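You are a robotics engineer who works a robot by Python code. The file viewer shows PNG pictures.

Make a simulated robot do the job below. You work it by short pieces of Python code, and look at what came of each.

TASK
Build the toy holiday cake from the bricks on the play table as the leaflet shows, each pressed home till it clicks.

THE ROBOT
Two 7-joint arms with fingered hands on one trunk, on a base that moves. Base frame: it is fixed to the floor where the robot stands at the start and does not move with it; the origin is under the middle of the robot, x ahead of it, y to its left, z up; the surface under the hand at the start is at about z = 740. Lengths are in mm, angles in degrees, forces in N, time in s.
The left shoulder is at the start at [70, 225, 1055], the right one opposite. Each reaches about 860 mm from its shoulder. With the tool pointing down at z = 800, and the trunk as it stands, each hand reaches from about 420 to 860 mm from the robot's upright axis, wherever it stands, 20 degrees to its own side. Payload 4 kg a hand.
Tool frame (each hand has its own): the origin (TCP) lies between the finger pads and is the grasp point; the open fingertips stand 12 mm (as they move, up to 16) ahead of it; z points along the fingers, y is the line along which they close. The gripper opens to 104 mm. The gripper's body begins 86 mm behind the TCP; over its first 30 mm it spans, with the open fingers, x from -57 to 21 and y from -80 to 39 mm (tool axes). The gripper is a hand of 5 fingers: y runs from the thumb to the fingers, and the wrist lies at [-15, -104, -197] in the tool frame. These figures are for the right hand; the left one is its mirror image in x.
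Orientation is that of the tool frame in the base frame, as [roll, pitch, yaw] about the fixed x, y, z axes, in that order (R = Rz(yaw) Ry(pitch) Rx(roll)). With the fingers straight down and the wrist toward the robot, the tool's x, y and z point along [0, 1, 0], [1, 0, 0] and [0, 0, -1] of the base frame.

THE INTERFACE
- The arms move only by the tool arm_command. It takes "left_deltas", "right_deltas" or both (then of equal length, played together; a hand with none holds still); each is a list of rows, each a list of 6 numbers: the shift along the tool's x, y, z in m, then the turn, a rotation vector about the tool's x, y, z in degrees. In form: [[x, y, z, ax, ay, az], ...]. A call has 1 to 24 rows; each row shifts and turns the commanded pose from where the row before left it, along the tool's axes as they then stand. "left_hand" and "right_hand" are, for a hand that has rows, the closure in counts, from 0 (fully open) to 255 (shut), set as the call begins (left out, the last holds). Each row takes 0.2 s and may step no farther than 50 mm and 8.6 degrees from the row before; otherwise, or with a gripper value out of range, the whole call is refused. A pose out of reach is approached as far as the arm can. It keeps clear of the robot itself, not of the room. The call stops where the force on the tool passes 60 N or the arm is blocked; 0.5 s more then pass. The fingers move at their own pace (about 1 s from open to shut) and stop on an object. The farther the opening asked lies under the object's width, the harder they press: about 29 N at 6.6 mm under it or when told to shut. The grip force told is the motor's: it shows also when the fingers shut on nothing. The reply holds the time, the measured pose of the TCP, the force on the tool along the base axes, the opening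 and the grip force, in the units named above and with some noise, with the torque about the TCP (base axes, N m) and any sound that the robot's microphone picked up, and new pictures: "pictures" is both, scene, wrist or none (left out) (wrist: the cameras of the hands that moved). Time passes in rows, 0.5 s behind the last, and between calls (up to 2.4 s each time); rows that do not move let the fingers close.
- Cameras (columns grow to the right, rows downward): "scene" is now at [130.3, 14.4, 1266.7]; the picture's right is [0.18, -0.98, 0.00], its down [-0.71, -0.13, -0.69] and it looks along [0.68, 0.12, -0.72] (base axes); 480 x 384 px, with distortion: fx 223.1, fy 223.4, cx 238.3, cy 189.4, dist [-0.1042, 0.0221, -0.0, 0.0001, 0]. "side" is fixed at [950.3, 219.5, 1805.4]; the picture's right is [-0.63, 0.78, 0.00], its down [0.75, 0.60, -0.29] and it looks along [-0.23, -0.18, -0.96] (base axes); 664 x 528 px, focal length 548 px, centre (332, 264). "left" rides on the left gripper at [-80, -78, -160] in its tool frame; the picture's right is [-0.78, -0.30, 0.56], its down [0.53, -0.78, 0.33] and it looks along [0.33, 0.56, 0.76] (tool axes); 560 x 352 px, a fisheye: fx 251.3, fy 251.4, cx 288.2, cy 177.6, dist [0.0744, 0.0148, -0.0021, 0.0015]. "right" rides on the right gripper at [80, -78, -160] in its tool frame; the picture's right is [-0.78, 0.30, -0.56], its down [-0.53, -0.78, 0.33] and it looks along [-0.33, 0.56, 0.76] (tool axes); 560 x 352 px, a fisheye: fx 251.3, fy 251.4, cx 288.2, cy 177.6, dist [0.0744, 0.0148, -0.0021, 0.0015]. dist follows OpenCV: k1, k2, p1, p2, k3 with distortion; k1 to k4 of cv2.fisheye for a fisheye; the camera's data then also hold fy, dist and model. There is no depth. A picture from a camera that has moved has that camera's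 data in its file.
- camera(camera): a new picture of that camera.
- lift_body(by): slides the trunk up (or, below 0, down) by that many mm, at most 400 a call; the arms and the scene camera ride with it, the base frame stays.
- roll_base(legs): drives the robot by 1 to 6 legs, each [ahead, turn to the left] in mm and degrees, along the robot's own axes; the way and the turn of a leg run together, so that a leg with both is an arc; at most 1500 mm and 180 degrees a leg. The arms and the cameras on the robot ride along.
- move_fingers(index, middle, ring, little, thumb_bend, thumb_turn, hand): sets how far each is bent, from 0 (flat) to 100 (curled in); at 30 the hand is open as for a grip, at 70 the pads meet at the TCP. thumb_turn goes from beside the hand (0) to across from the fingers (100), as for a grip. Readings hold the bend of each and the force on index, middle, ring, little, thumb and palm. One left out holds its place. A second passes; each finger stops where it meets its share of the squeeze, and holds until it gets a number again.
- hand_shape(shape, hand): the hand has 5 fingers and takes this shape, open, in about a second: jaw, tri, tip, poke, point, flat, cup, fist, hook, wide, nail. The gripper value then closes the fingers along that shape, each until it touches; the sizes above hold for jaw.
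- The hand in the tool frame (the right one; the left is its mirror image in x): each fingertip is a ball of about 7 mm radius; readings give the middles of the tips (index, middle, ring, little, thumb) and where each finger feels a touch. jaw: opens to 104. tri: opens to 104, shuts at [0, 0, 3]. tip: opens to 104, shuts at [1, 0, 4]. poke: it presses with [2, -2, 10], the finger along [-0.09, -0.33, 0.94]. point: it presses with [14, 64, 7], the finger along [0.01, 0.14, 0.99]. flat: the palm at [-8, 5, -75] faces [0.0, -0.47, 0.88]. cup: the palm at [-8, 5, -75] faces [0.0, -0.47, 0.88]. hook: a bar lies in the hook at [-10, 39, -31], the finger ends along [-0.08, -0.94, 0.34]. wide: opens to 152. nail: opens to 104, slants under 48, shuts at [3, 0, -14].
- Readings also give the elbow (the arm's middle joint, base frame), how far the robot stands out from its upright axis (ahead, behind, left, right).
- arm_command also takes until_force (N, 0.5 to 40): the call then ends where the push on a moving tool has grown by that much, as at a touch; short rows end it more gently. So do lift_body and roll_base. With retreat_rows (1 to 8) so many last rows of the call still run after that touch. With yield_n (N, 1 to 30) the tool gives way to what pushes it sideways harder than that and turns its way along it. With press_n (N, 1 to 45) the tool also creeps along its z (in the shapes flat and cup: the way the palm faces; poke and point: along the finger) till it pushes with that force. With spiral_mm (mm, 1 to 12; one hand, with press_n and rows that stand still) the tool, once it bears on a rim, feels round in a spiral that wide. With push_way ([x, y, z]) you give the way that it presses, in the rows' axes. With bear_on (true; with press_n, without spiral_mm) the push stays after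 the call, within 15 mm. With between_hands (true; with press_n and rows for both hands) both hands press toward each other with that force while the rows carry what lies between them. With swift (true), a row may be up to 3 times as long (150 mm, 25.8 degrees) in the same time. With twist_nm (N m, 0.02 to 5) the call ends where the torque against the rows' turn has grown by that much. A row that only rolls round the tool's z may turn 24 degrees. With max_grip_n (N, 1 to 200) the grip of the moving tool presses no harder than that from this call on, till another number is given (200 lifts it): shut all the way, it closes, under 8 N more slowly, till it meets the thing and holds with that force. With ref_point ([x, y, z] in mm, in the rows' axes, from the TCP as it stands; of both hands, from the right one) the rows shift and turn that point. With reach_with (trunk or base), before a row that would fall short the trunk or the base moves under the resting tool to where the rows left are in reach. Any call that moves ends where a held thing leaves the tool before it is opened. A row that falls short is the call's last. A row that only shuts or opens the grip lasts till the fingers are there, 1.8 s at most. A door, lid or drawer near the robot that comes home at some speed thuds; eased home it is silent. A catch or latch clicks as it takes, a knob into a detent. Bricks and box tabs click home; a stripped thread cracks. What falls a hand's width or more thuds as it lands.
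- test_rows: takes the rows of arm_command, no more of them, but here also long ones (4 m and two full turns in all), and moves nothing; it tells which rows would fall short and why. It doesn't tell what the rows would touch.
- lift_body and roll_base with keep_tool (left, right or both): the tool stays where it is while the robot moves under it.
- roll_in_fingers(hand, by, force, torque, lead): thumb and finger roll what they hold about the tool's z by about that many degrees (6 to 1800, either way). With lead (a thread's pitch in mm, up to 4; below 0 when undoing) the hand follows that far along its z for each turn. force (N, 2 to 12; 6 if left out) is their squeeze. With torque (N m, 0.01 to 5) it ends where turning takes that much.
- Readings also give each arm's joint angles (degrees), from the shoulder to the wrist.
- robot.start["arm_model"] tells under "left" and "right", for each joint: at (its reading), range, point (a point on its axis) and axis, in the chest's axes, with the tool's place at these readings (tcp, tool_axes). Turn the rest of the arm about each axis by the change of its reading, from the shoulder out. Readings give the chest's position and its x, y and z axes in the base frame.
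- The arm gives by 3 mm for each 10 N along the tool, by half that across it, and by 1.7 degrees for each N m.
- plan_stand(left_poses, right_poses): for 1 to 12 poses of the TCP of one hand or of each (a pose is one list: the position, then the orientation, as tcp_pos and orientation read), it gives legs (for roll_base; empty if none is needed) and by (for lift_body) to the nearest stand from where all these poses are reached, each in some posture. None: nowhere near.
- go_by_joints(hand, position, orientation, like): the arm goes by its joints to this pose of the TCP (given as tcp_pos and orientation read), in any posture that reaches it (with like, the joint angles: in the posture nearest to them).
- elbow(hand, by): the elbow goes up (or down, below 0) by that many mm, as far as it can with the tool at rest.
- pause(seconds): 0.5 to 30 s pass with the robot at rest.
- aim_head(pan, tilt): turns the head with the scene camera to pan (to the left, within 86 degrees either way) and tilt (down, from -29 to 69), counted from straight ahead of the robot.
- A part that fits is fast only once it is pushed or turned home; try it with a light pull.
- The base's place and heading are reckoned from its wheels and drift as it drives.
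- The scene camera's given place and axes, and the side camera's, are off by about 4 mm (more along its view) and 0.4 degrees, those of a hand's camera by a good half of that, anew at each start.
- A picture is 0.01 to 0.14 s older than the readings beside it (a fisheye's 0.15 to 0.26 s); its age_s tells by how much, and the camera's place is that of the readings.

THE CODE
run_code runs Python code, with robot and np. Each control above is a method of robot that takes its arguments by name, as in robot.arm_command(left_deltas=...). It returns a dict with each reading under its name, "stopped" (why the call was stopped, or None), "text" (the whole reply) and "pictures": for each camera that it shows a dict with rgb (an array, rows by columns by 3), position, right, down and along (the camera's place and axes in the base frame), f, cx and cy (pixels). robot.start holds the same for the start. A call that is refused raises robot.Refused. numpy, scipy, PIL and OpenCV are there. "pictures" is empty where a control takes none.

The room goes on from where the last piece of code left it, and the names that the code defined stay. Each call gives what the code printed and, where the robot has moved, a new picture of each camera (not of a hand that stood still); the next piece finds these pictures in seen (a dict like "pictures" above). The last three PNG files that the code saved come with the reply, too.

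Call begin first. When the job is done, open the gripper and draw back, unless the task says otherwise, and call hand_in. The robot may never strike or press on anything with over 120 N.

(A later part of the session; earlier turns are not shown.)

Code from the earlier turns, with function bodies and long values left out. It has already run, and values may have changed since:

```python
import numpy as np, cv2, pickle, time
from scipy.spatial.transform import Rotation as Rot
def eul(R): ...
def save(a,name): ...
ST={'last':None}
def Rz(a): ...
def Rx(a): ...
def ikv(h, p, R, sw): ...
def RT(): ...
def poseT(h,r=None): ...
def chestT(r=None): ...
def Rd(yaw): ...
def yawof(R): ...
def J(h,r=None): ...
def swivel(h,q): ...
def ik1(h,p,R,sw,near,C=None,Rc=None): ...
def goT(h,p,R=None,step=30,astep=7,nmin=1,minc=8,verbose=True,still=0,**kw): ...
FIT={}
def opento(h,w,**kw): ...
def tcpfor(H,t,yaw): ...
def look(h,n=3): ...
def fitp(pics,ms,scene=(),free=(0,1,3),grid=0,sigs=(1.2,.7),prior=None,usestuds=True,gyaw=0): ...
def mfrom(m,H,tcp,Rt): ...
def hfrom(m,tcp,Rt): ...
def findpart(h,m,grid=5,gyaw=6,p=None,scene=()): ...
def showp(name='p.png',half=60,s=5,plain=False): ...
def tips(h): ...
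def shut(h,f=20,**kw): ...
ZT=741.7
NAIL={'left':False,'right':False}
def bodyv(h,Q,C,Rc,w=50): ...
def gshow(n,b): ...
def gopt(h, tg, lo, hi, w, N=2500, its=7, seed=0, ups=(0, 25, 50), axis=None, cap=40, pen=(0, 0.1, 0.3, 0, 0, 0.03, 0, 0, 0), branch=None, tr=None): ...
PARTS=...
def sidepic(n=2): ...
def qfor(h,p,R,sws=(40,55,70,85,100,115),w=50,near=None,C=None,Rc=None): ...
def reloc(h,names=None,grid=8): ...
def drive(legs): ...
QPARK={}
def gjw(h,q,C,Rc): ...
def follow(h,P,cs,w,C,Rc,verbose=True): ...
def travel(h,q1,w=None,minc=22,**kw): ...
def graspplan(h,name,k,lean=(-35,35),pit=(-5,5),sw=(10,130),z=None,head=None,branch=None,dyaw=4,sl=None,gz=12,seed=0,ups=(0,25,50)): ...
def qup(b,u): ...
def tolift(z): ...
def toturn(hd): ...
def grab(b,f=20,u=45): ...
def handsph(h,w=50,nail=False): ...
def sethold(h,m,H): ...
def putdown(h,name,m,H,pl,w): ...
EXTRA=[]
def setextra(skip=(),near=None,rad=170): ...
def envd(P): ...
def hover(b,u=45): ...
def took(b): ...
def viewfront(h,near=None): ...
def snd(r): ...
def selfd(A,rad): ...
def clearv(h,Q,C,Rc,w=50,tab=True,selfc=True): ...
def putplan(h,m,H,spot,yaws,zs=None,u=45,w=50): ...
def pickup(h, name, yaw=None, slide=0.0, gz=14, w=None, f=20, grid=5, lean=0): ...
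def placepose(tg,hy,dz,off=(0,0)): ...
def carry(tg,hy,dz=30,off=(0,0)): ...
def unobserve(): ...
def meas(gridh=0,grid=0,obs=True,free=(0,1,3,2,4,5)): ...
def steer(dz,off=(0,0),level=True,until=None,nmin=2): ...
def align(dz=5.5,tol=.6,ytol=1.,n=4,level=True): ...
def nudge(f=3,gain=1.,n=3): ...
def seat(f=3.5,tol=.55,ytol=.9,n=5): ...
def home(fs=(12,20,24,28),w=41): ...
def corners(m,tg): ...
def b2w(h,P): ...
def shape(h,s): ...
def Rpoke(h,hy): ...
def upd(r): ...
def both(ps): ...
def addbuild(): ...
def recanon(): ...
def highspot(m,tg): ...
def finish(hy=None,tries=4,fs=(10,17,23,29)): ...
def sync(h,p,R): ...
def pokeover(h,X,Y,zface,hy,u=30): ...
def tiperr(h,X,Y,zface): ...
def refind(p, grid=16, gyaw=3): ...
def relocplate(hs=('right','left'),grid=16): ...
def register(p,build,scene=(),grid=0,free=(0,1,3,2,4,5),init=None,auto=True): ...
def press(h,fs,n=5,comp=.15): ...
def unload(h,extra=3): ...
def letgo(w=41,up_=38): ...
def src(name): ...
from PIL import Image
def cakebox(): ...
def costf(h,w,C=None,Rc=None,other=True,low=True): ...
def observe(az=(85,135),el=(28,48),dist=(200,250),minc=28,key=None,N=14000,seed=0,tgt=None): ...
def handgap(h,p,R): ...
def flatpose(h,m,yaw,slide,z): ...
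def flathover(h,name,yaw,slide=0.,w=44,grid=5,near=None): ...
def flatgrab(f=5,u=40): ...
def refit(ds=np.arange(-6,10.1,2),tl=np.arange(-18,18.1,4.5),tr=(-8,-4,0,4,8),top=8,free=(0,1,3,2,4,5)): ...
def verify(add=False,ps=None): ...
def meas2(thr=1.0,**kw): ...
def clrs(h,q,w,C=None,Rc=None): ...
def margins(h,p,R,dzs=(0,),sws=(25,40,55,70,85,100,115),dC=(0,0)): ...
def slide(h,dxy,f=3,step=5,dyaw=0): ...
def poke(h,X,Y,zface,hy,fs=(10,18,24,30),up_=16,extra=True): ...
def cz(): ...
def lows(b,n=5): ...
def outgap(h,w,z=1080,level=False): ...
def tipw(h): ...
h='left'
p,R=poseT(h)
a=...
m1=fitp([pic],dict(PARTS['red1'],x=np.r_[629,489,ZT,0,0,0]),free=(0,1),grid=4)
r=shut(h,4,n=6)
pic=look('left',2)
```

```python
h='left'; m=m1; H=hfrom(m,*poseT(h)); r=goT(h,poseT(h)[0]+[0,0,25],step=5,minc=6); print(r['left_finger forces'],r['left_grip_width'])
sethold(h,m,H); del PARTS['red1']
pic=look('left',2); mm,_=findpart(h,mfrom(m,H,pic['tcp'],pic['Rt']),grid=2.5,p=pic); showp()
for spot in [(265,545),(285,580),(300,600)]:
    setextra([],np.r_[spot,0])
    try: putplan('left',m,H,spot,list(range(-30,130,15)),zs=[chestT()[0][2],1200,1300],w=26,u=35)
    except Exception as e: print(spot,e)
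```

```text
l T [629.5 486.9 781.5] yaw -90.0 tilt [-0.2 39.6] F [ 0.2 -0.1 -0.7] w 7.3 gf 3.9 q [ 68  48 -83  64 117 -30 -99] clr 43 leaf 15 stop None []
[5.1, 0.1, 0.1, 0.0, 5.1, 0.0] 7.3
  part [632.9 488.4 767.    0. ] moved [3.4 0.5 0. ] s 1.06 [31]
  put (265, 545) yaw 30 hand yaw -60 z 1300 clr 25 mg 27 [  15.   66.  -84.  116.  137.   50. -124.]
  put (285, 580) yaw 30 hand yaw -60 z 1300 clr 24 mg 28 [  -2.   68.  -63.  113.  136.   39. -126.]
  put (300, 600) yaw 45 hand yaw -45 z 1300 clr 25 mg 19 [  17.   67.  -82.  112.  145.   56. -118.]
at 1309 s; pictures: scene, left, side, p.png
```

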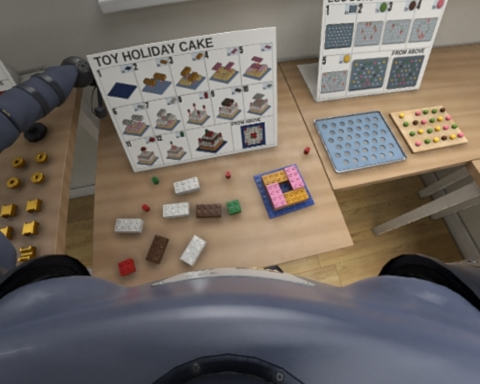

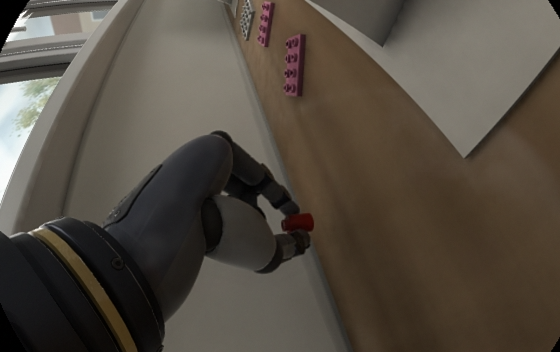

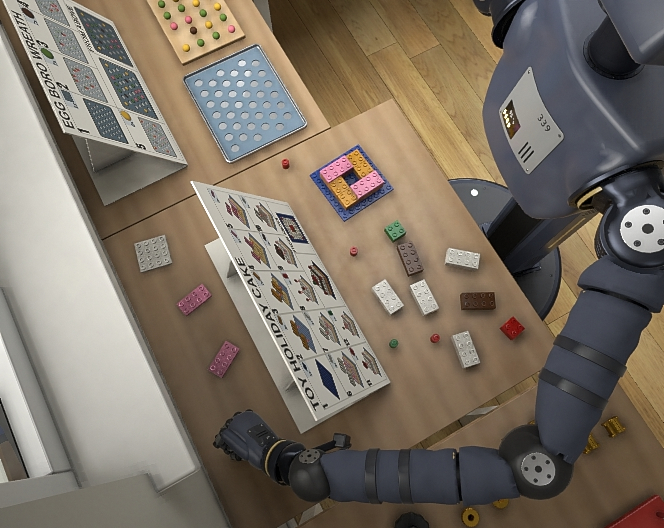

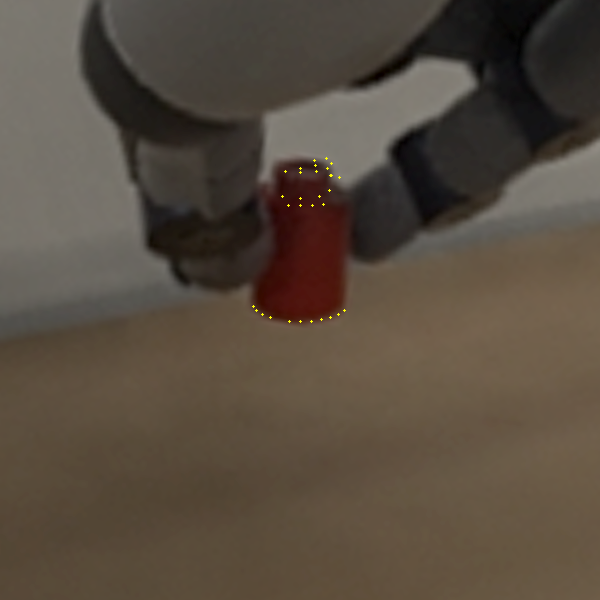

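```python
code='''
def putplan2(h,m,H,spot,yaws,zs=None,u=40,w=44,branch=-1,sws=(25,40,55,70,85,100,115),minc=20,quiet=False):
    C,Rc=chestT(); best=None; n=len(sws)
    for z in (zs or [C[2]]):
      Cz=np.r_[C[:2],z]; f=costf(h,w,Cz,Rc)
      for yw in yaws:
        p,R=tcpfor(H,[spot[0],spot[1],ZT],yw); o=[]
        for uu in (u,0):
            out,_,_=ikv(h,np.tile(Rc.T@(p+[0,0,uu]-Cz),(n,1)),np.tile(Rc.T@R,(n,1,1)),np.array(sws,float)); o.append((np.vstack([k[0] for k in out]),np.concatenate([k[1] for k in out])))
        Q,Q2=o[0][0],o[1][0]; mg=np.minimum(o[0][1],o[1][1]); k=np.where((mg>8)&(Q[:,5]*branch>12)&(Q2[:,5]*branch>12)&(np.abs(Q-Q2).max(1)<30))[0]
        if not len(k): continue
        c=np.minimum(clearv(h,Q2[k],Cz,Rc,w),f(Q[k])+12); s=np.minimum(c,32)+np.minimum(mg[k],20)-.03*np.abs(Q[k]-J(h)).sum(1)-.02*abs(z-C[2])-1e3*(c<minc); i=s.argmax()
        if c[i]>=minc and (best is None or s[i]>best['s']): best=dict(s=s[i],q=Q[k[i]],p=p,R=R,z=z,yaw=yw,c=c[i],mg=mg[k[i]])
    if best is None: raise RuntimeError('no put pose')
    print('  put',spot,'yaw',best['yaw'],'hand yaw %.0f'%yawof(best['R']),'z %.0f clr %.0f mg %.0f'%(best['z'],best['c'],best['mg']),np.round(best['q'])); return best
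def tipw(h):
    p,R=poseT(h); return p+tips(h)@R.T
'''
open('lib37.py','w').write(code); exec(code)
print(J('left'))
for spot in [(265,545),(285,580),(350,585),(285,330),(285,215),(76,290),(70,210)]:
    setextra([],np.r_[spot,0])
    try: putplan2('left',m,H,spot,list(range(-45,130,15)),zs=[chestT()[0][2],1200,1300,1400],w=26,u=35)
    except Exception as e: print(spot,e)
```

```text
[ 68.1  48.  -83.3  63.9 116.6 -29.5 -99.3]
  put (265, 545) yaw 15 hand yaw -75 z 1300 clr 29 mg 29 [-37.  24.   4. 113.  50. -28. -90.]
  put (285, 580) yaw 30 hand yaw -60 z 1300 clr 24 mg 31 [-34.  13.  11. 113.  36. -30. -78.]
(350, 585) no put pose
(285, 330) no put pose
(285, 215) no put pose
  put (76, 290) yaw -45 hand yaw -135 z 1400 clr 29 mg 40 [  -1.   34.  -69.   94.   61.  -16. -112.]
  put (70, 210) yaw -45 hand yaw -135 z 1400 clr 29 mg 43 [  3.  23. -74.  88.  41. -18. -90.]
at 1309 s; pictures: none, as the robot has not moved
```

```python
h='left'; EXTRA.clear()
def outgap2(h,w,pts,yaws,branch=-1):
    C,Rc=chestT(); R=poseT(h)[1]; best=None; f=costf(h,w); sws=np.array([25,40,55,70,85,100,115.]); n=len(sws)
    for p in pts:
        for yw in yaws:
            R1=Rz(yw-yawof(R))@R; out,_,_=ikv(h,np.tile(Rc.T@(np.array(p,float)-C),(n,1)),np.tile(Rc.T@R1,(n,1,1)),sws); Q=np.vstack([o[0] for o in out]); mg=np.concatenate([o[1] for o in out])
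            k=np.where((mg>10)&(Q[:,5]*branch>15))[0]
            if not len(k): continue
            s=np.minimum(f(Q[k]),70)-.08*np.abs(Q[k]-J(h)).sum(1)+np.minimum(mg[k],20); i=s.argmax()
            if best is None or s[i]>best[0]: best=(s[i],Q[k[i]],p,yw)
    print('  out',best[2],best[3],np.round(best[1])); travel(h,best[1],w)
outgap2(h,16,[[330,560,980],[330,560,1040],[400,590,1000],[280,500,1000],[300,560,1100]],(-100,-85,-70,-55))
print(ST['last']['left_finger forces'])
```

```text
out [400, 590, 1000] -100 [ 88.  96. -79. 116. 121. -52. -89.]
  path 11 clr [8, 44, 40, 43, 43, 45, 44, 42, 42, 49]
   step 6 [] F 0.8 [-8.  0.  8.  0. -1. -0.  1.] dz chest 0
   step 7 [] F 0.7 [-9.  0.  9.  0. -0.  0. -0.] dz chest 0
   step 8 [] F 0.7 [-11.   0.  10.   0.   1.   0.  -0.] dz chest 0
   step 9 [] F 0.8 [-12.   0.  11.   0.   1.   1.  -1.] dz chest 0
   step 10 [] F 1.1 [-13.   0.  13.   0.   1.   0.  -0.] dz chest -4
  real clr [43, 45, 40, 45, 45, 46, 45, 44, 49, 61]
l T [399.5 589.7 999.6] yaw -100.0 tilt [ 0.  39.5] F [1.1 0.3 0.2] w 7.2 gf 3.8 q [ 76  96 -67 116 122 -52 -89] clr 63 leaf 58 stop None []
[5.1, 0.0, 0.0, 0.0, 5.0, 0.1]
at 1318 s; pictures: scene, left, side
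```

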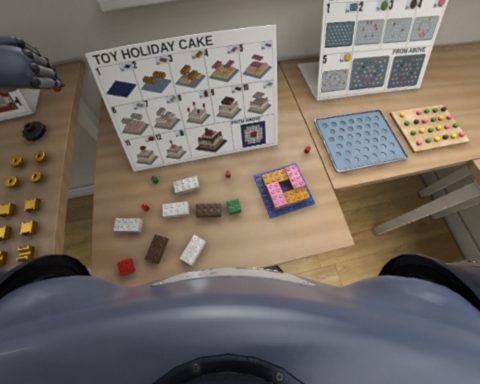

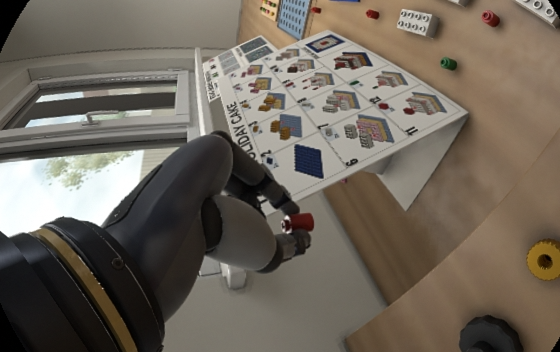

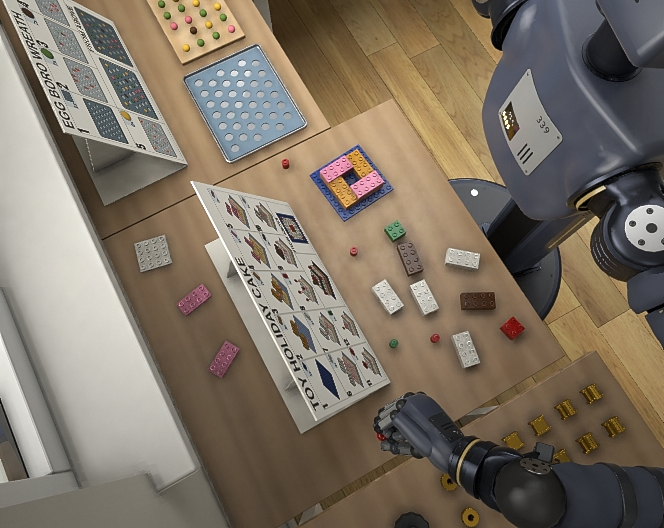

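```python
tolift(1300); spot=(262,545); setextra([],np.r_[spot,0]); pl=putplan2('left',m,H,spot,[5,10,15,20,25,30],w=26,u=38)
putdown('left','red1',m,H,pl,28)
```

```text
put (262, 545) yaw 20 hand yaw -70 z 1300 clr 32 mg 29 [-37.  12.  10. 115.  47. -33. -94.]
  path 18 clr [161, 137, 117, 98, 82, 69, 59, 54, 51, 48, 46, 44, 44, 42, 41, 42, 20]
  real clr [98, 81, 68, 58, 54, 51, 48, 46, 44, 44, 41, 41, 45, 20]
l T [261.9 544.  795.5] yaw -70.0 tilt [-0.2 39.4] F [-0.   0.5 -0.2] w 7.1 gf 3.9 q [-38  15   7 115  45 -31 -89] clr 59 leaf 58 stop None []
l T [261.7 544.5 756.1] yaw -70.1 tilt [ 0.  39.9] F [0.3 0.4 0.5] w 7.2 gf 4.3 q [-36  17   4 107  48 -24 -94] clr 38 ltable 16 stop stopped in row 7 (left hand): the force on the tool changed by as much as was asked; the commanded pose now lies on the row's line, as far along as the tool got []
l T [262.1 542.5 801.4] yaw -69.9 tilt [-0.1 39.8] F [-0.   0.3  0.6] w 27.4 gf 0.0 q [-38  15   8 117  44 -31 -88] clr 58 leaf 58 stop None []
  part [261.7 546.  741.7  19.9] moved [0.3 0.9 0. ] s 1.23 [70]
at 1341 s; pictures: scene, right, left, side, p.png
```

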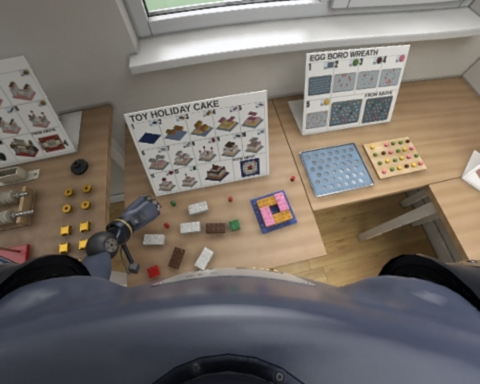

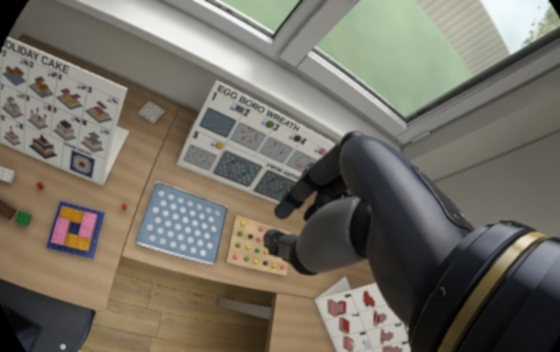

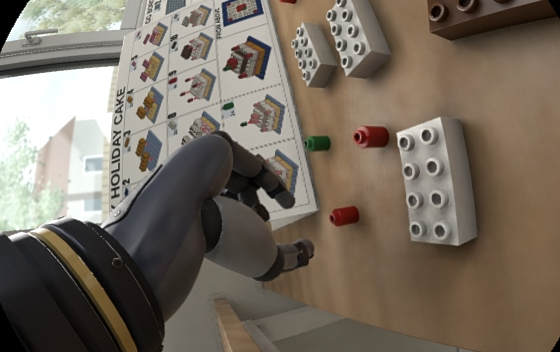

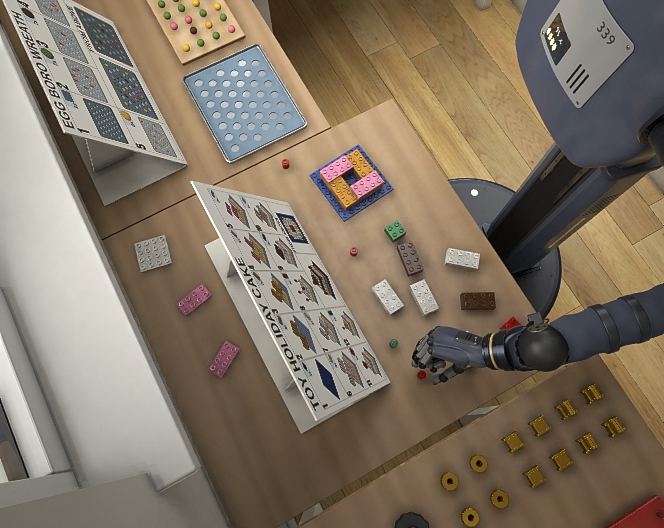

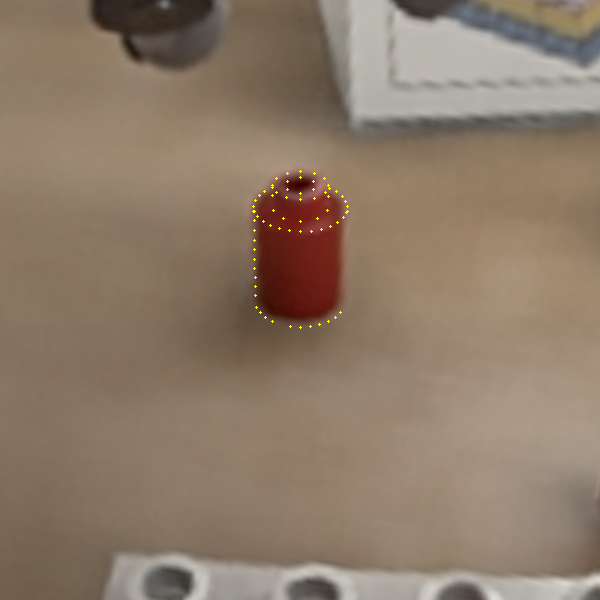

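```python
EXTRA.clear(); C,Rc=chestT(); old=dict(NAIL); NAIL['left']='point'; NAIL['right']='point'
print(np.round(handsph('left',50,'point'),0)[-22:].tolist())
D={}
for nm,hd in (('cur',(-12.2,-12.2)),('free',(-24,0))):
    b=gopt('left',[577,336,ZT+12],[-120,-45,-55,10,1095,hd[0],0,C[0],C[1]],[-40,45,10,130,1250,hd[1],0,C[0],C[1]],50,pen=(0,.05,.05,0,0,.03,0,0,0),ups=(0,25),branch=None); gshow('pk2 '+nm,b); lows(b); D[nm]=b
for nm,tg in (('pk1',[577,205]),('pk2R',[577,336])):
    b=gopt('right',[tg[0],tg[1],ZT+12],[40,-45,-55,10,1095,-12,0,C[0],C[1]],[120,45,10,130,1250,24,0,C[0],C[1]],50,pen=(0,.05,.05,0,0,.03,0,0,0),ups=(0,25),branch=None); gshow(nm,b); lows(b); D[nm]=b
NAIL.update(old)
```

```text
[[23.0, -6.0, -54.0, 9.0], [36.0, -7.0, -60.0, 9.0], [-83.0, -84.0, -168.0, 22.0], [-15.0, -92.0, -175.0, 14.0], [-38.0, -90.0, -174.0, 14.0], [-62.0, -88.0, -174.0, 14.0], [-0.0, -30.0, -95.0, 20.0], [-3.0, -27.0, -80.0, 18.0], [-5.0, -25.0, -65.0, 16.0], [-8.0, -22.0, -50.0, 14.0], [-8.0, -22.0, -50.0, 13.0], [-12.0, -9.0, -41.0, 12.0], [-16.0, 5.0, -31.0, 12.0], [-20.0, 18.0, -22.0, 11.0], [-10.0, 30.0, -80.0, 12.0], [-11.0, 35.0, -69.0, 11.0], [-11.0, 39.0, -58.0, 11.0], [-12.0, 44.0, -47.0, 10.0], [-12.0, 48.0, -35.0, 10.0], [-13.0, 53.0, -24.0, 9.0], [-13.0, 57.0, -13.0, 9.0], [-14.0, 62.0, -2.0, 8.0]]
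pk2 cur l yaw -81 w 50 clr 29 vert -24 q [ 69  39 -96  52 -11  39  54] head -12 [-136  330 1095] sw 101 lean 24 pit -25
   lowest [(49, -1), (48, 3), (57, 5), (47, 7), (45, 9)]
   [('table', -1, 49, [564, 385, 752, 11]), ('ltable', 30, 13, [438, 601, 909, 41]), ('leaf', 31, 13, [438, 601, 909, 41]), ('lstuff', 37, 11, [380, 625, 938, 44])]
pk2 free l yaw -55 w 50 clr 35 vert 2 q [ 66  54 -95  53 -18  51 124] head -24 [-136  330 1095] sw 106 lean -36 pit -11
   lowest [(57, 5), (34, 6), (37, 10), (33, 11), (56, 13)]
   [('table', 5, 57, [577, 338, 755, 8]), ('ltable', 35, 14, [502, 590, 899, 40]), ('strutL', 37, 38, [497, 495, 905, 22]), ('leaf', 38, 12, [444, 610, 931, 42])]
pk1 r yaw 79 w 50 clr 42 vert -5 q [ 75  36 -96  34 -38  62  88] head 10 [-136  330 1106] sw 101 lean -3 pit -7
   lowest [(57, 6), (56, 16), (49, 17), (48, 25), (55, 26)]
   [('table', 6, 57, [577, 204, 756, 8]), ('egg', 42, 16, [563, 16, 932, 38]), ('leaf', 53, 38, [472, 57, 900, 22]), ('wall', 55, 34, [623, 150, 810, 12])]
pk2R r yaw 76 w 50 clr 20 vert -23 q [ 52  52 -71  54 -24  48  82] head 24 [-136  330 1095] sw 91 lean 2 pit -29
   lowest [(49, -1), (48, -1), (45, 0), (47, 0), (46, 1)]
   [('table', -2, 49, [559, 289, 751, 11]), ('leaf', 22, 12, [429, 50, 898, 42]), ('strutR', 22, 38, [460, 149, 831, 22]), ('wall', 59, 34, [619, 261, 784, 12])]
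at 1341 s; pictures: none, as the robot has not moved
```

```python
code='''
clearv0=globals().get('clearv0',clearv)
def clearv(h,Q,C,Rc,w=50,tab=True,selfc=True):
    c=clearv0(h,Q,C,Rc,w,tab,selfc)
    if NAIL[h]=='point' and tab:
        A,rad=bodyv(h,Q,C,Rc,w); z=A[:,:56,2]+(C[2] if C.ndim==1 else C[:,2:3])-rad[None,:56]-ZT
        c=np.minimum(c,z.min(1)*3+6)
    return c
'''
open('lib38.py','w').write(code); exec(code)
NAIL['left']='point'
for nm,hd in (('cur',(-12.2,-12.2)),('m18',(-18,-18)),('m24',(-24,-24))):
  for s in (0,1):
    b=gopt('left',[577,336,ZT+13],[-120,-45,-55,10,1095,hd[0],0,C[0],C[1]],[-40,45,10,130,1250,hd[1],0,C[0],C[1]],50,pen=(0,.05,.05,0,0,.03,0,0,0),ups=(0,25),branch=None,seed=s); gshow('pk2 '+nm,b); lows(b); D[nm,s]=b
NAIL.update(old)
```

```text
pk2 cur l yaw -63 w 50 clr 28 vert -18 q [ 69  33 -98  38 -14  55 109] head -12 [-136  330 1095] sw 103 lean -27 pit -20
   lowest [(57, 6), (49, 10), (37, 10), (48, 11), (36, 11)]
   [('table', 6, 57, [577, 338, 756, 8]), ('leaf', 29, 12, [428, 603, 915, 42]), ('ltable', 29, 13, [458, 596, 900, 41]), ('strutL', 34, 38, [477, 504, 882, 22])]
pk2 cur l yaw -64 w 50 clr 28 vert -19 q [ 67  33 -90  38 -23  55 109] head -12 [-136  330 1095] sw 96 lean -25 pit -20
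   lowest [(57, 6), (49, 9), (48, 10), (47, 12), (37, 12)]
   [('table', 6, 57, [577, 338, 756, 8]), ('ltable', 29, 13, [457, 596, 899, 41]), ('leaf', 30, 12, [426, 603, 913, 42]), ('strutL', 34, 38, [474, 504, 880, 22])]
pk2 m18 l yaw -61 w 50 clr 32 vert -6 q [ 67  43 -93  44 -20  55 116] head -18 [-136  330 1095] sw 102 lean -31 pit -16
   lowest [(57, 6), (34, 10), (37, 12), (49, 13), (36, 13)]
   [('table', 6, 57, [577, 338, 756, 8]), ('ltable', 33, 13, [470, 597, 907, 41]), ('leaf', 33, 12, [440, 606, 922, 42]), ('strutL', 37, 38, [489, 502, 894, 22])]
pk2 m18 l yaw -66 w 50 clr 32 vert -15 q [  70   42 -101   44  -11   53  104] head -18 [-136  330 1095] sw 108 lean -24 pit -20
   lowest [(57, 6), (49, 9), (48, 11), (47, 13), (45, 13)]
   [('table', 6, 57, [577, 338, 756, 8]), ('ltable', 33, 14, [500, 589, 893, 40]), ('leaf', 33, 12, [440, 606, 925, 42]), ('strutL', 38, 38, [481, 507, 882, 22])]
pk2 m24 l yaw -59 w 50 clr 35 vert -1 q [ 64  53 -89  52 -24  54 122] head -24 [-136  330 1095] sw 102 lean -33 pit -12
   lowest [(57, 6), (34, 10), (37, 13), (56, 14), (33, 15)]
   [('table', 6, 57, [577, 338, 756, 8]), ('ltable', 36, 13, [476, 599, 914, 41]), ('leaf', 37, 12, [447, 609, 929, 42]), ('strutL', 39, 38, [497, 498, 903, 22])]
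pk2 m24 l yaw -70 w 50 clr 35 vert -12 q [ 66  53 -93  51 -18  52 102] head -24 [-136  330 1095] sw 105 lean -19 pit -19
   lowest [(57, 7), (49, 10), (48, 12), (47, 14), (56, 14)]
   [('table', 6, 57, [577, 338, 756, 8]), ('ltable', 36, 14, [507, 589, 899, 40]), ('leaf', 36, 12, [448, 608, 930, 42]), ('strutL', 40, 38, [483, 508, 881, 22])]
at 1341 s; pictures: none, as the robot has not moved
```

```python
NAIL['left']=True
for tg in ([580,480],[580,510],[580,540],[560,560],[600,520]):
    b=gopt('left',[tg[0],tg[1],ZT+6.5],[-62,-8,-1,10,1095,-20,0,C[0],C[1]],[-54,8,1,130,1300,-20,0,C[0],C[1]],44,pen=(0,.3,.3,0,0,0,0,0,0),ups=(0,25,45)); gshow('nail %s'%tg,b)
NAIL['left']='point'
b0=gopt('left',[577,336,ZT+13],[-120,-45,-55,10,1095,-20,0,C[0],C[1]],[-40,45,10,130,1120,-20,0,C[0],C[1]],50,pen=(0,.1,.05,0,0,.03,0,0,0),ups=(0,25),branch=1); gshow('start',b0)
path=[b0]
for l in range(361,540,25):
    a=path[-1]; x=np.array([a['yaw'],a['lean'],a['pit'],a['sw'],a['C'][2],-20,0,C[0],C[1]]); dx=np.array([3,4,4,3,0,0,0,0,0])
    b=gopt('left',[580,l,ZT+13],x-dx,x+dx,50,N=300,its=4,pen=(0,.03,.03,0,0,0,0,0,0),ups=(0,10),branch=1); gshow(str(l),b); path.append(b)
NAIL.update(old)
```

```text
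nail [580, 480] l yaw -62 w 44 clr 14 vert -17 q [ 47  42 -32  53  83 -72 -50] head -20 [-136  330 1095] sw 54 lean -8 pit 1
nail [580, 510] l yaw -62 w 44 clr 22 vert -12 q [  68   39 -120   28   -8   52   93] head -20 [-136  330 1201] sw 130 lean -8 pit -1
nail [580, 540] l yaw -62 w 44 clr 23 vert 6 q [  35   37  -13   48 -110   66  113] head -20 [-136  330 1185] sw 42 lean 2 pit 1
nail [560, 560] l yaw -56 w 44 clr 16 vert 16 q [  29   28    2   35 -119   51   98] head -20 [-136  330 1300] sw 29 lean 8 pit 1
nail [600, 520] l yaw -62 w 44 clr 28 vert -17 q [  70   46 -106   39  -29   44  100] head -20 [-136  330 1169] sw 116 lean -1 pit -1
start l yaw -67 w 50 clr 33 vert -13 q [ 67  46 -94  47 -19  53 107] head -20 [-136  330 1095] sw 103 lean -22 pit -19
361 l yaw -70 w 50 clr 34 vert -10 q [ 71  46 -98  43 -21  58 104] head -20 [-136  330 1095] sw 106 lean -18 pit -15
386 l yaw -69 w 50 clr 33 vert -9 q [ 71  50 -95  49 -31  55 108] head -20 [-136  330 1095] sw 103 lean -14 pit -11
411 l yaw -72 w 50 clr 38 vert -11 q [ 75  50 -99  46 -33  59 105] head -20 [-136  330 1095] sw 106 lean -10 pit -7
436 l yaw -75 w 50 clr 43 vert -12 q [ 75  52 -96  47 -42  61 104] head -20 [-136  330 1095] sw 103 lean -6 pit -3
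461 l yaw -78 w 50 clr 42 vert -13 q [ 77  53 -95  48 -48  62 102] head -20 [-136  330 1095] sw 102 lean -2 pit 1
486 l yaw -81 w 50 clr 39 vert 3 q [ 76  55 -92  50 -56  63 101] head -20 [-136  330 1095] sw 99 lean 2 pit 5
511 l yaw -78 w 50 clr 35 vert 25 q [ 75  61 -88  59 -66  59 110] head -20 [-136  330 1095] sw 96 lean 6 pit 9
536 l yaw -77 w 50 clr 33 vert 33 q [ 72  64 -82  65 -76  58 115] head -20 [-136  330 1095] sw 93 lean 10 pit 13
at 1341 s; pictures: none, as the robot has not moved
```

```python
NAIL['left']=True
for tg in ([605,520],[620,510],[610,540],[625,530]):
    out=[]
    for yw in (-100,-88,-76,-64,-52,-40,-25):
        b=gopt('left',[tg[0],tg[1],ZT+6.5],[yw-2,-10,-1,10,1095,-20,0,C[0],C[1]],[yw+2,10,1,130,1300,-20,0,C[0],C[1]],44,N=700,its=5,pen=(0,.2,.3,0,0,0,0,0,0),ups=(0,25,45)); out.append('%d:%d(l%d z%d)'%(yw,b['c'],b['lean'],b['C'][2]))
    print(tg,' '.join(out))
NAIL.update(old)
```

```text
[605, 520] -100:29(l7 z1095) -88:36(l9 z1095) -76:33(l10 z1098) -64:27(l5 z1161) -52:22(l-1 z1161) -40:24(l-6 z1227) -25:28(l-7 z1194)
[620, 510] -100:-99(l0 z1252) -88:22(l10 z1098) -76:18(l10 z1095) -64:16(l10 z1109) -52:15(l10 z1163) -40:17(l10 z1148) -25:18(l3 z1096)
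[610, 540] -100:-99(l0 z1252) -88:20(l4 z1095) -76:24(l10 z1200) -64:25(l10 z1104) -52:22(l6 z1171) -40:22(l1 z1157) -25:27(l0 z1101)
[625, 530] -100:-99(l0 z1252) -88:17(l10 z1095) -76:13(l10 z1096) -64:11(l10 z1141) -52:10(l10 z1130) -40:12(l10 z1261) -25:14(l10 z1144)
at 1341 s; pictures: none, as the robot has not moved
```

```python
EXTRA.clear(); viewfront('left'); goT('left',poseT('left')[0]+[-30,30,60],verbose=False)
toturn(-20.); reloc('left'); reloc('left',grid=2)
C,Rc=chestT(); hd=eul(Rc)[2]; travel('left',QPARK['left'],34); shape('left','point'); print(tips('left'), ST['last']['left_fingertips'])
b0=gopt('left',[577,336,ZT+13],[-120,-45,-55,10,1097,hd,0,C[0],C[1]],[-40,45,10,130,1120,hd,0,C[0],C[1]],50,pen=(0,.1,.05,0,0,.03,0,0,0),ups=(0,25),branch=1); gshow('start',b0); lows(b0)
```

```text
path 9 clr [32, 47, 50, 56, 65, 69, 76, 81]
  real clr [47, 50, 56, 65, 71, 78, 81]
l T [298.9 329.2 929.2] yaw -55.0 tilt [ 0.1 -0.1] F [0.6 0.  0.4] w 27.4 gf 0.0 q [ 18  34 -40 123  34 -73  10] clr 82 leaf 34 stop None []
  drive None [] [-136.  332. 1300.] head -20.0
  reloc [ 0.7 -0.7 -0.1] s 1.49 7 [1231]
  chest [-137.  332. 1300.] head -19.9
  reloc [-0.2 -0.2  0. ] s 1.5 7 [1230]
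  chest [-137.  332. 1300.] head -19.9
  path 10 clr [100, 89, 82, 80, 87, 113, 157, 212, 228]
  real clr [86, 229, 230]
l T [ 371.6  562.1 1340.4] yaw -20.0 tilt [ 0.2 -0.1] F [ 0.3 -0.1 -0.2] w 27.4 gf 0.0 q [ 14 103  27 115 102 -88  30] clr 269 wallL 34 stop None []
[[-13.7  63.7  -0.8]
 [-17.2  32.5 -27.9]] [[-13.7, 63.7, -0.8], [9.1, -8.4, -51.7], [24.8, -9.6, -60.2], [37.5, -9.7, -59.7], [-17.2, 32.5, -27.9]]
start l yaw -70 w 50 clr 33 vert -15 q [ 63  45 -84  46 -28  54 105] head -20 [-137  332 1097] sw 95 lean -18 pit -20
   lowest [(57, 7), (49, 9), (48, 11), (47, 13), (56, 14)]
   [('table', 6, 57, [577, 338, 756, 8]), ('leaf', 34, 12, [441, 606, 922, 42]), ('ltable', 34, 13, [471, 597, 909, 41]), ('strutL', 39, 38, [479, 508, 879, 22])]
at 1358 s; pictures: scene, right, left, side
```

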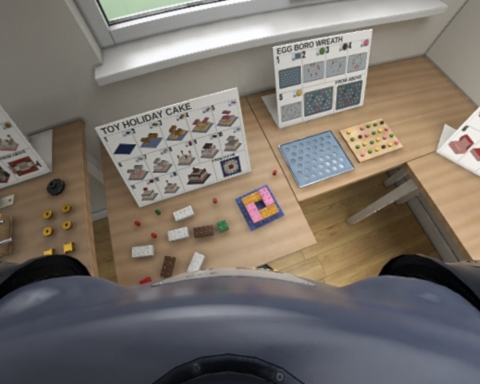

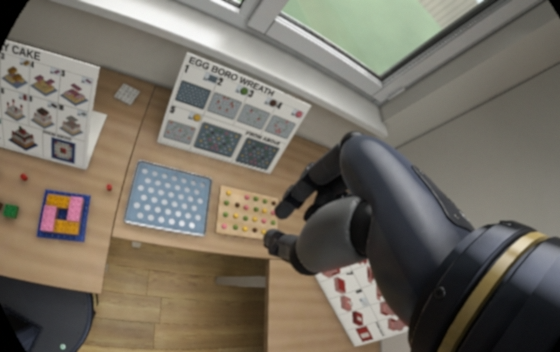

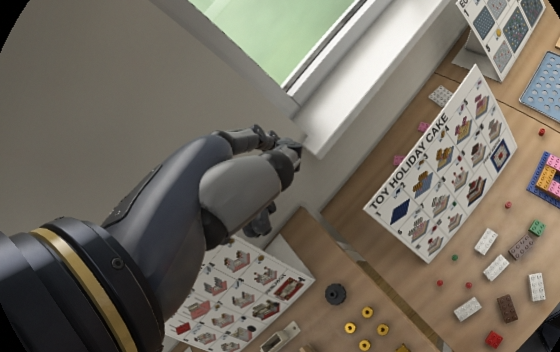

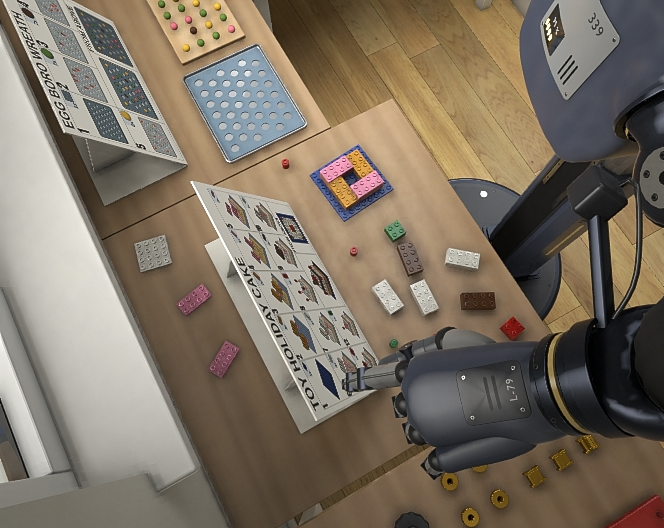

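```python
h='left'; EXTRA.clear()
def freeq(h,pts,Rs,near,w=50,branch=None,C=None):
    C0,Rc=chestT(); C=C0 if C is None else C; best=None; f=costf(h,w,C,Rc); sws=np.array([25,40,55,70,85,100,115.]); n=len(sws)
    for p in pts:
        for R1 in Rs:
            out,_,_=ikv(h,np.tile(Rc.T@(np.array(p,float)-C),(n,1)),np.tile(Rc.T@R1,(n,1,1)),sws); Q=np.vstack([o[0] for o in out]); mg=np.concatenate([o[1] for o in out])
            k=np.where((mg>10)&(Q[:,5]*(branch or np.sign(near[5]))>15))[0]
            if not len(k): continue
            s=np.minimum(f(Q[k]),90)-.15*np.abs(Q[k]-near).sum(1)+np.minimum(mg[k],20); i=s.argmax()
            if best is None or s[i]>best[0]: best=(s[i],Q[k[i]],p,f(Q[k[i]])[0])
    print('  free',best[2],np.round(best[1]),round(best[3])); return best[1]
C1=np.r_[C[:2],1100]
qf=freeq(h,[[430,600,1040],[400,620,1080],[450,620,1060],[420,560,1120]],[Rd(y)@Rx(px) for y in (-85,-70,-55) for px in (0,-20)],path[-2]['q'],C=C1)
travel(h,qf,50); tolift(1100); print(chestT()[0])
```

```text
free [420, 560, 1120] [121.  76. -88.  86. -55.  97. 137.] 119
  path 17 clr [201, 160, 136, 127, 127, 132, 147, 169, 193, 204, 213, 220, 224, 221, 216, 212]
   step 4 [] F 1.2 [-4. 13. -6.  0.  1. 12. 11.] dz chest 2
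   step 8 [] F 0.5 [-54.  47.   9.   0.  83.  49. -43.] dz chest 0
   step 12 [] F 0.8 [-91.  52.  45.   0.  74.  18. -52.] dz chest 1
  real clr [128, 192, 225, 213]
l T [ 420.4  559.6 1314.6] yaw -85.3 tilt [0.2 0. ] F [0.1 0.1 0.3] w 0.0 gf 0.0 q [123  76 -92  86 -54  96 136] clr 214 wallL 34 stop None []
[-137.48  331.49 1100.3 ]
at 1373 s; pictures: scene, right, left, side
```

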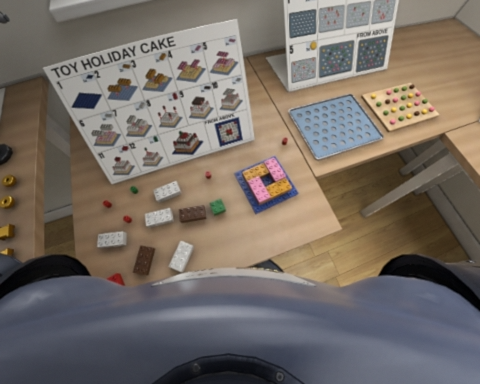

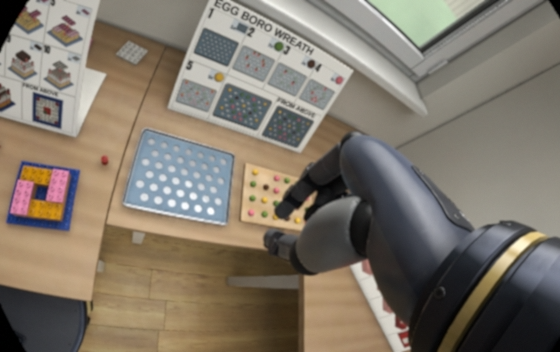

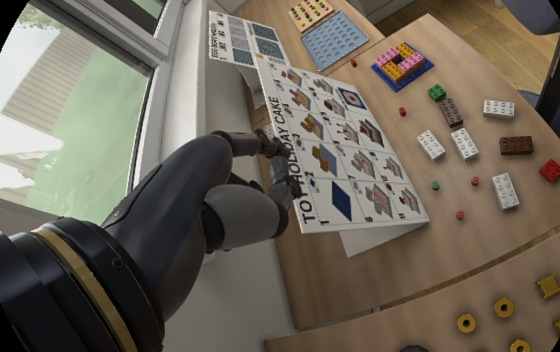

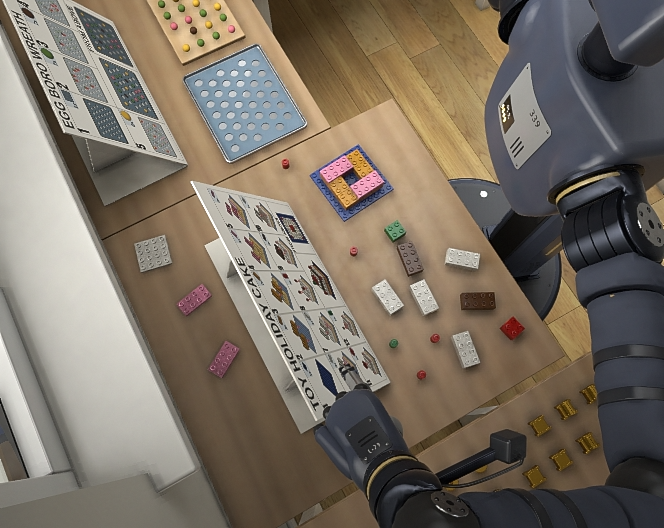

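```python
h='left'; travel(h,qup(path[5],45),50,minc=26); print(chestT()[0]); travel(h,qup(b0,25),50,minc=24); print(chestT()[0],swivel(h,J(h)),clrs(h,J(h),50))
m1,p=findpart(h,PARTS['pk2'],grid=4,gyaw=3); showp(); print(np.round(tipw(h),1))
```

```text
path 14 clr [115, 108, 99, 88, 76, 63, 55, 52, 47, 44, 40, 40, 37]
  real clr [87, 74, 62, 55, 53, 48, 44, 40, 52, 37]
l T [580.1 525.4 800.3] yaw -78.0 tilt [ 1.2 -1.7] F [-0.5 -0.4 -0.1] w 0.0 gf 0.1 q [ 82  56 -97  52 -50  64 107] clr 42 leaf 38 stop None []
[-136.62  332.81 1094.7 ]
  path 4 clr [37, 34, 16]
  real clr [41, 32, 17]
l T [562.6 395.7 755.5] yaw -64.0 tilt [-19.7 -17.4] F [-0.4  0.4 -0.2] w 0.0 gf 0.0 q [ 66  48 -86  52 -29  53 108] clr 32 leaf 38 stop None []
[-136.69  333.   1094.9 ] 95.72290505217457 [('leaf', 32, 38, [479, 509, 905, 22]), ('table', 32, 57, [576, 338, 782, 8]), ('strutL', 41, 38, [479, 509, 905, 22]), ('ltable', 46, 14, [502, 591, 919, 40])]
  part [574.1 341.2 741.7  32.1] moved [-3.2  5.5  0.4] s 1.02 [219]
[[577.9 337.8 779.1]
 [564.3 373.6 794.5]]
at 1385 s; pictures: scene, left, side, p.png
```

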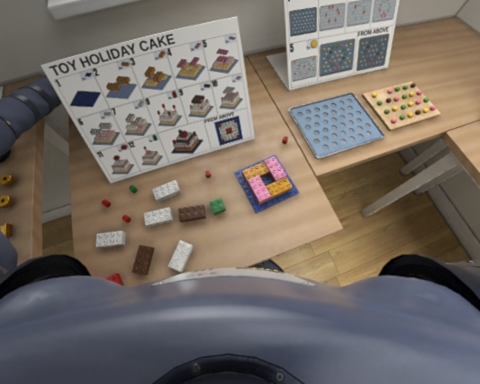

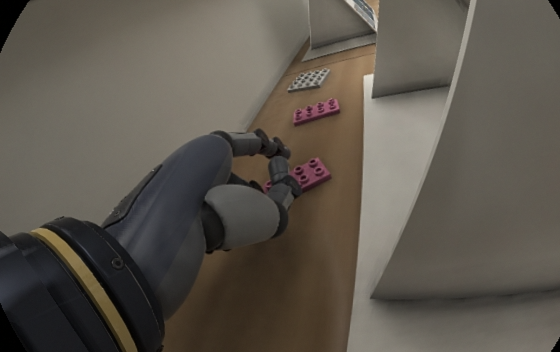

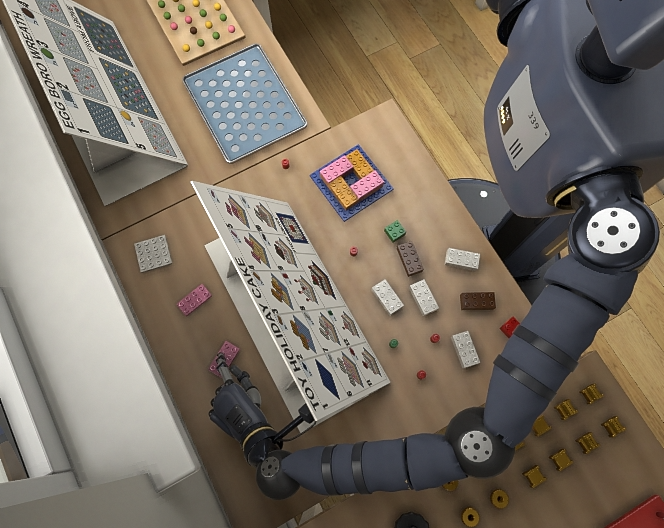

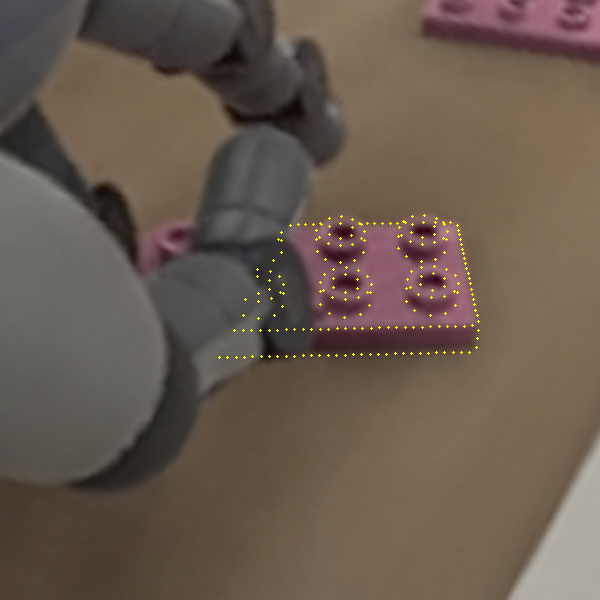

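```python
h='left'; p,R=poseT(h); t=tipw(h)[0]; tg=np.array([575,339.7,ZT+11.5])
goT(h,p+(tg+[0,0,9]-t),R,step=5,minc=15,verbose=False); p,R=poseT(h); t=tipw(h)[0]
r=goT(h,p+(tg-t),R,step=1.5,until_force=2,minc=15); print(np.round(tipw(h),1),r['left_finger forces'],r.get('left_touch'))
def dragto(h,tip,R1,f=2.5,step=4):
    p,R=poseT(h); tl=tips(h)[0]; t0=p+R@tl; t1=np.r_[tip[:2],t0[2]]; n=int(max(2,np.ceil(np.linalg.norm(t1-t0)/step)))
    C,Rc=chestT(); q,mg=ik1(h,t1-R1@tl,R1,swivel(h,J(h)),J(h)); c=[k for k in clrs(h,q,50) if k[0] not in ('table','parts')][0]
    if c[1]<18 or mg<6: raise RuntimeError('drag tight %s %s'%(c,mg))
    rv=Rot.from_matrix(R.T@R1).as_rotvec(); rows=[]; pp,RR=p,R
    for s in np.linspace(0,1,n+1)[1:]:
        Rn=R@Rot.from_rotvec(rv*s).as_matrix(); pn=t0+(t1-t0)*s-Rn@tl
        rows.append([float(x) for x in np.r_[RR.T@(pn-pp)/1000,np.degrees(rv/n)]]); pp,RR=pn,Rn
    r=upd(robot.arm_command(**{h+'_deltas':rows+[[0.]*6]},press_n=f,push_way=[float(x) for x in R.T@[0,0,-1.]]))
    c=[k[:2] for k in clrs(h,J(h),50) if k[0] not in ('table','parts')][:2]
    print('  tip',np.round(tipw(h)[0],1),'F',np.round(RT().T@np.array(r[h+'_wrist_force']),1),'q',np.round(J(h)),'sw %.0f'%swivel(h,J(h)),'cz %.0f'%chestT()[0][2],c,r['stopped'] or '')
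    if r['stopped']: raise RuntimeError('stopped')
dragto(h,[578,364],path[1]['R'])
```

```text
l T [560.8 396.7 731.4] yaw -64.0 tilt [-19.7 -17.4] F [ 0.5 -0.2  0.6] w 0.0 gf 0.1 q [ 64  46 -84  48 -28  54 105] clr 32 ltable 13 stop None []
[[574.1 338.1 756.3]
 [561.1 375.3 771. ]] [0.4, 0.0, 0.0, 0.0, 0.1, 0.1] [[-15.9, 58.8, 4.1], None, None, None, None]
  tip [579.3 363.  751.1] F [ 0.3 -0.8  3.1] q [ 66.  45. -87.  42. -30.  60. 106.] sw 97 cz 1095 [('ltable', 27), ('lstuff', 40)]
at 1390 s; pictures: scene, left, side
```

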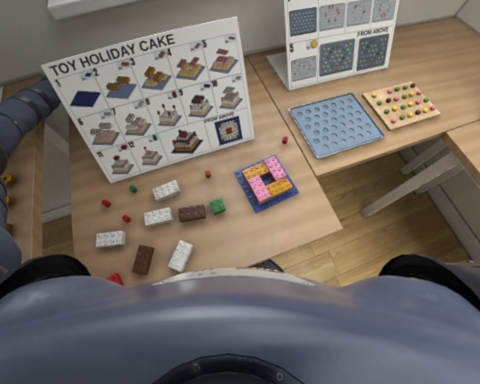

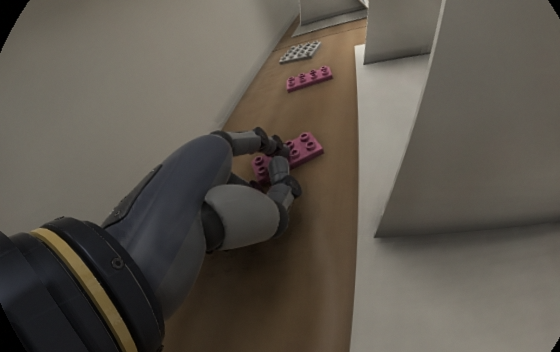

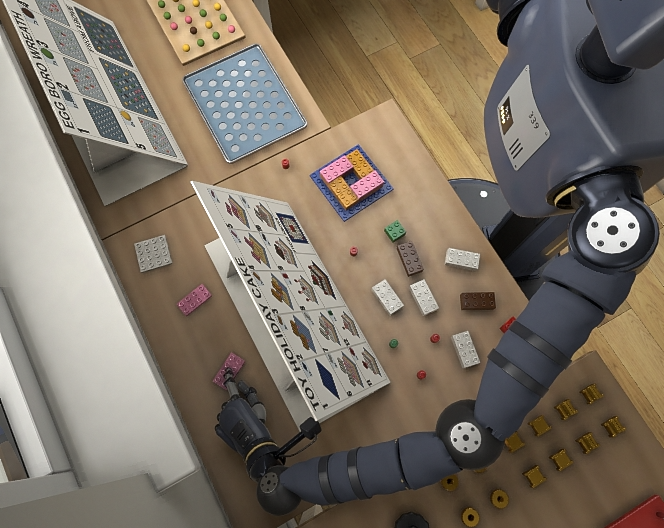

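```python
for i,(d,l) in zip((2,3,4,5),((582,388),(586,412),(590,437),(593,462))): dragto(h,[d,l],path[i]['R'])
sp=sidepic(); t=tipw(h)[0]; save(np.array(Image.fromarray(sp['rgb'][370:470,190:310]).resize((960,800),Image.LANCZOS)),'b.png')
```

```text
tip [581.8 389.6 751. ] F [-0.5 -0.1  3.4] q [ 69.  49. -89.  47. -35.  57. 109.] sw 99 cz 1095 [('ltable', 28), ('lstuff', 39)] 
  tip [585.6 411.2 751.3] F [-0.4 -0.4  3.7] q [ 72.  48. -91.  42. -39.  62. 105.] sw 100 cz 1095 [('ltable', 35), ('wallL', 43)] 
  tip [591.4 437.  752.6] F [-0.4 -1.6  3.3] q [ 74.  48. -93.  40. -43.  64. 102.] sw 101 cz 1095 [('wallL', 38), ('wall', 38)] 
  tip [592.8 461.8 751.5] F [ 0.4 -1.2  3. ] q [ 76.  49. -94.  41. -47.  64. 100.] sw 101 cz 1095 [('wallL', 36), ('wall', 36)]
at 1397 s; pictures: scene, left, side, b.png
```

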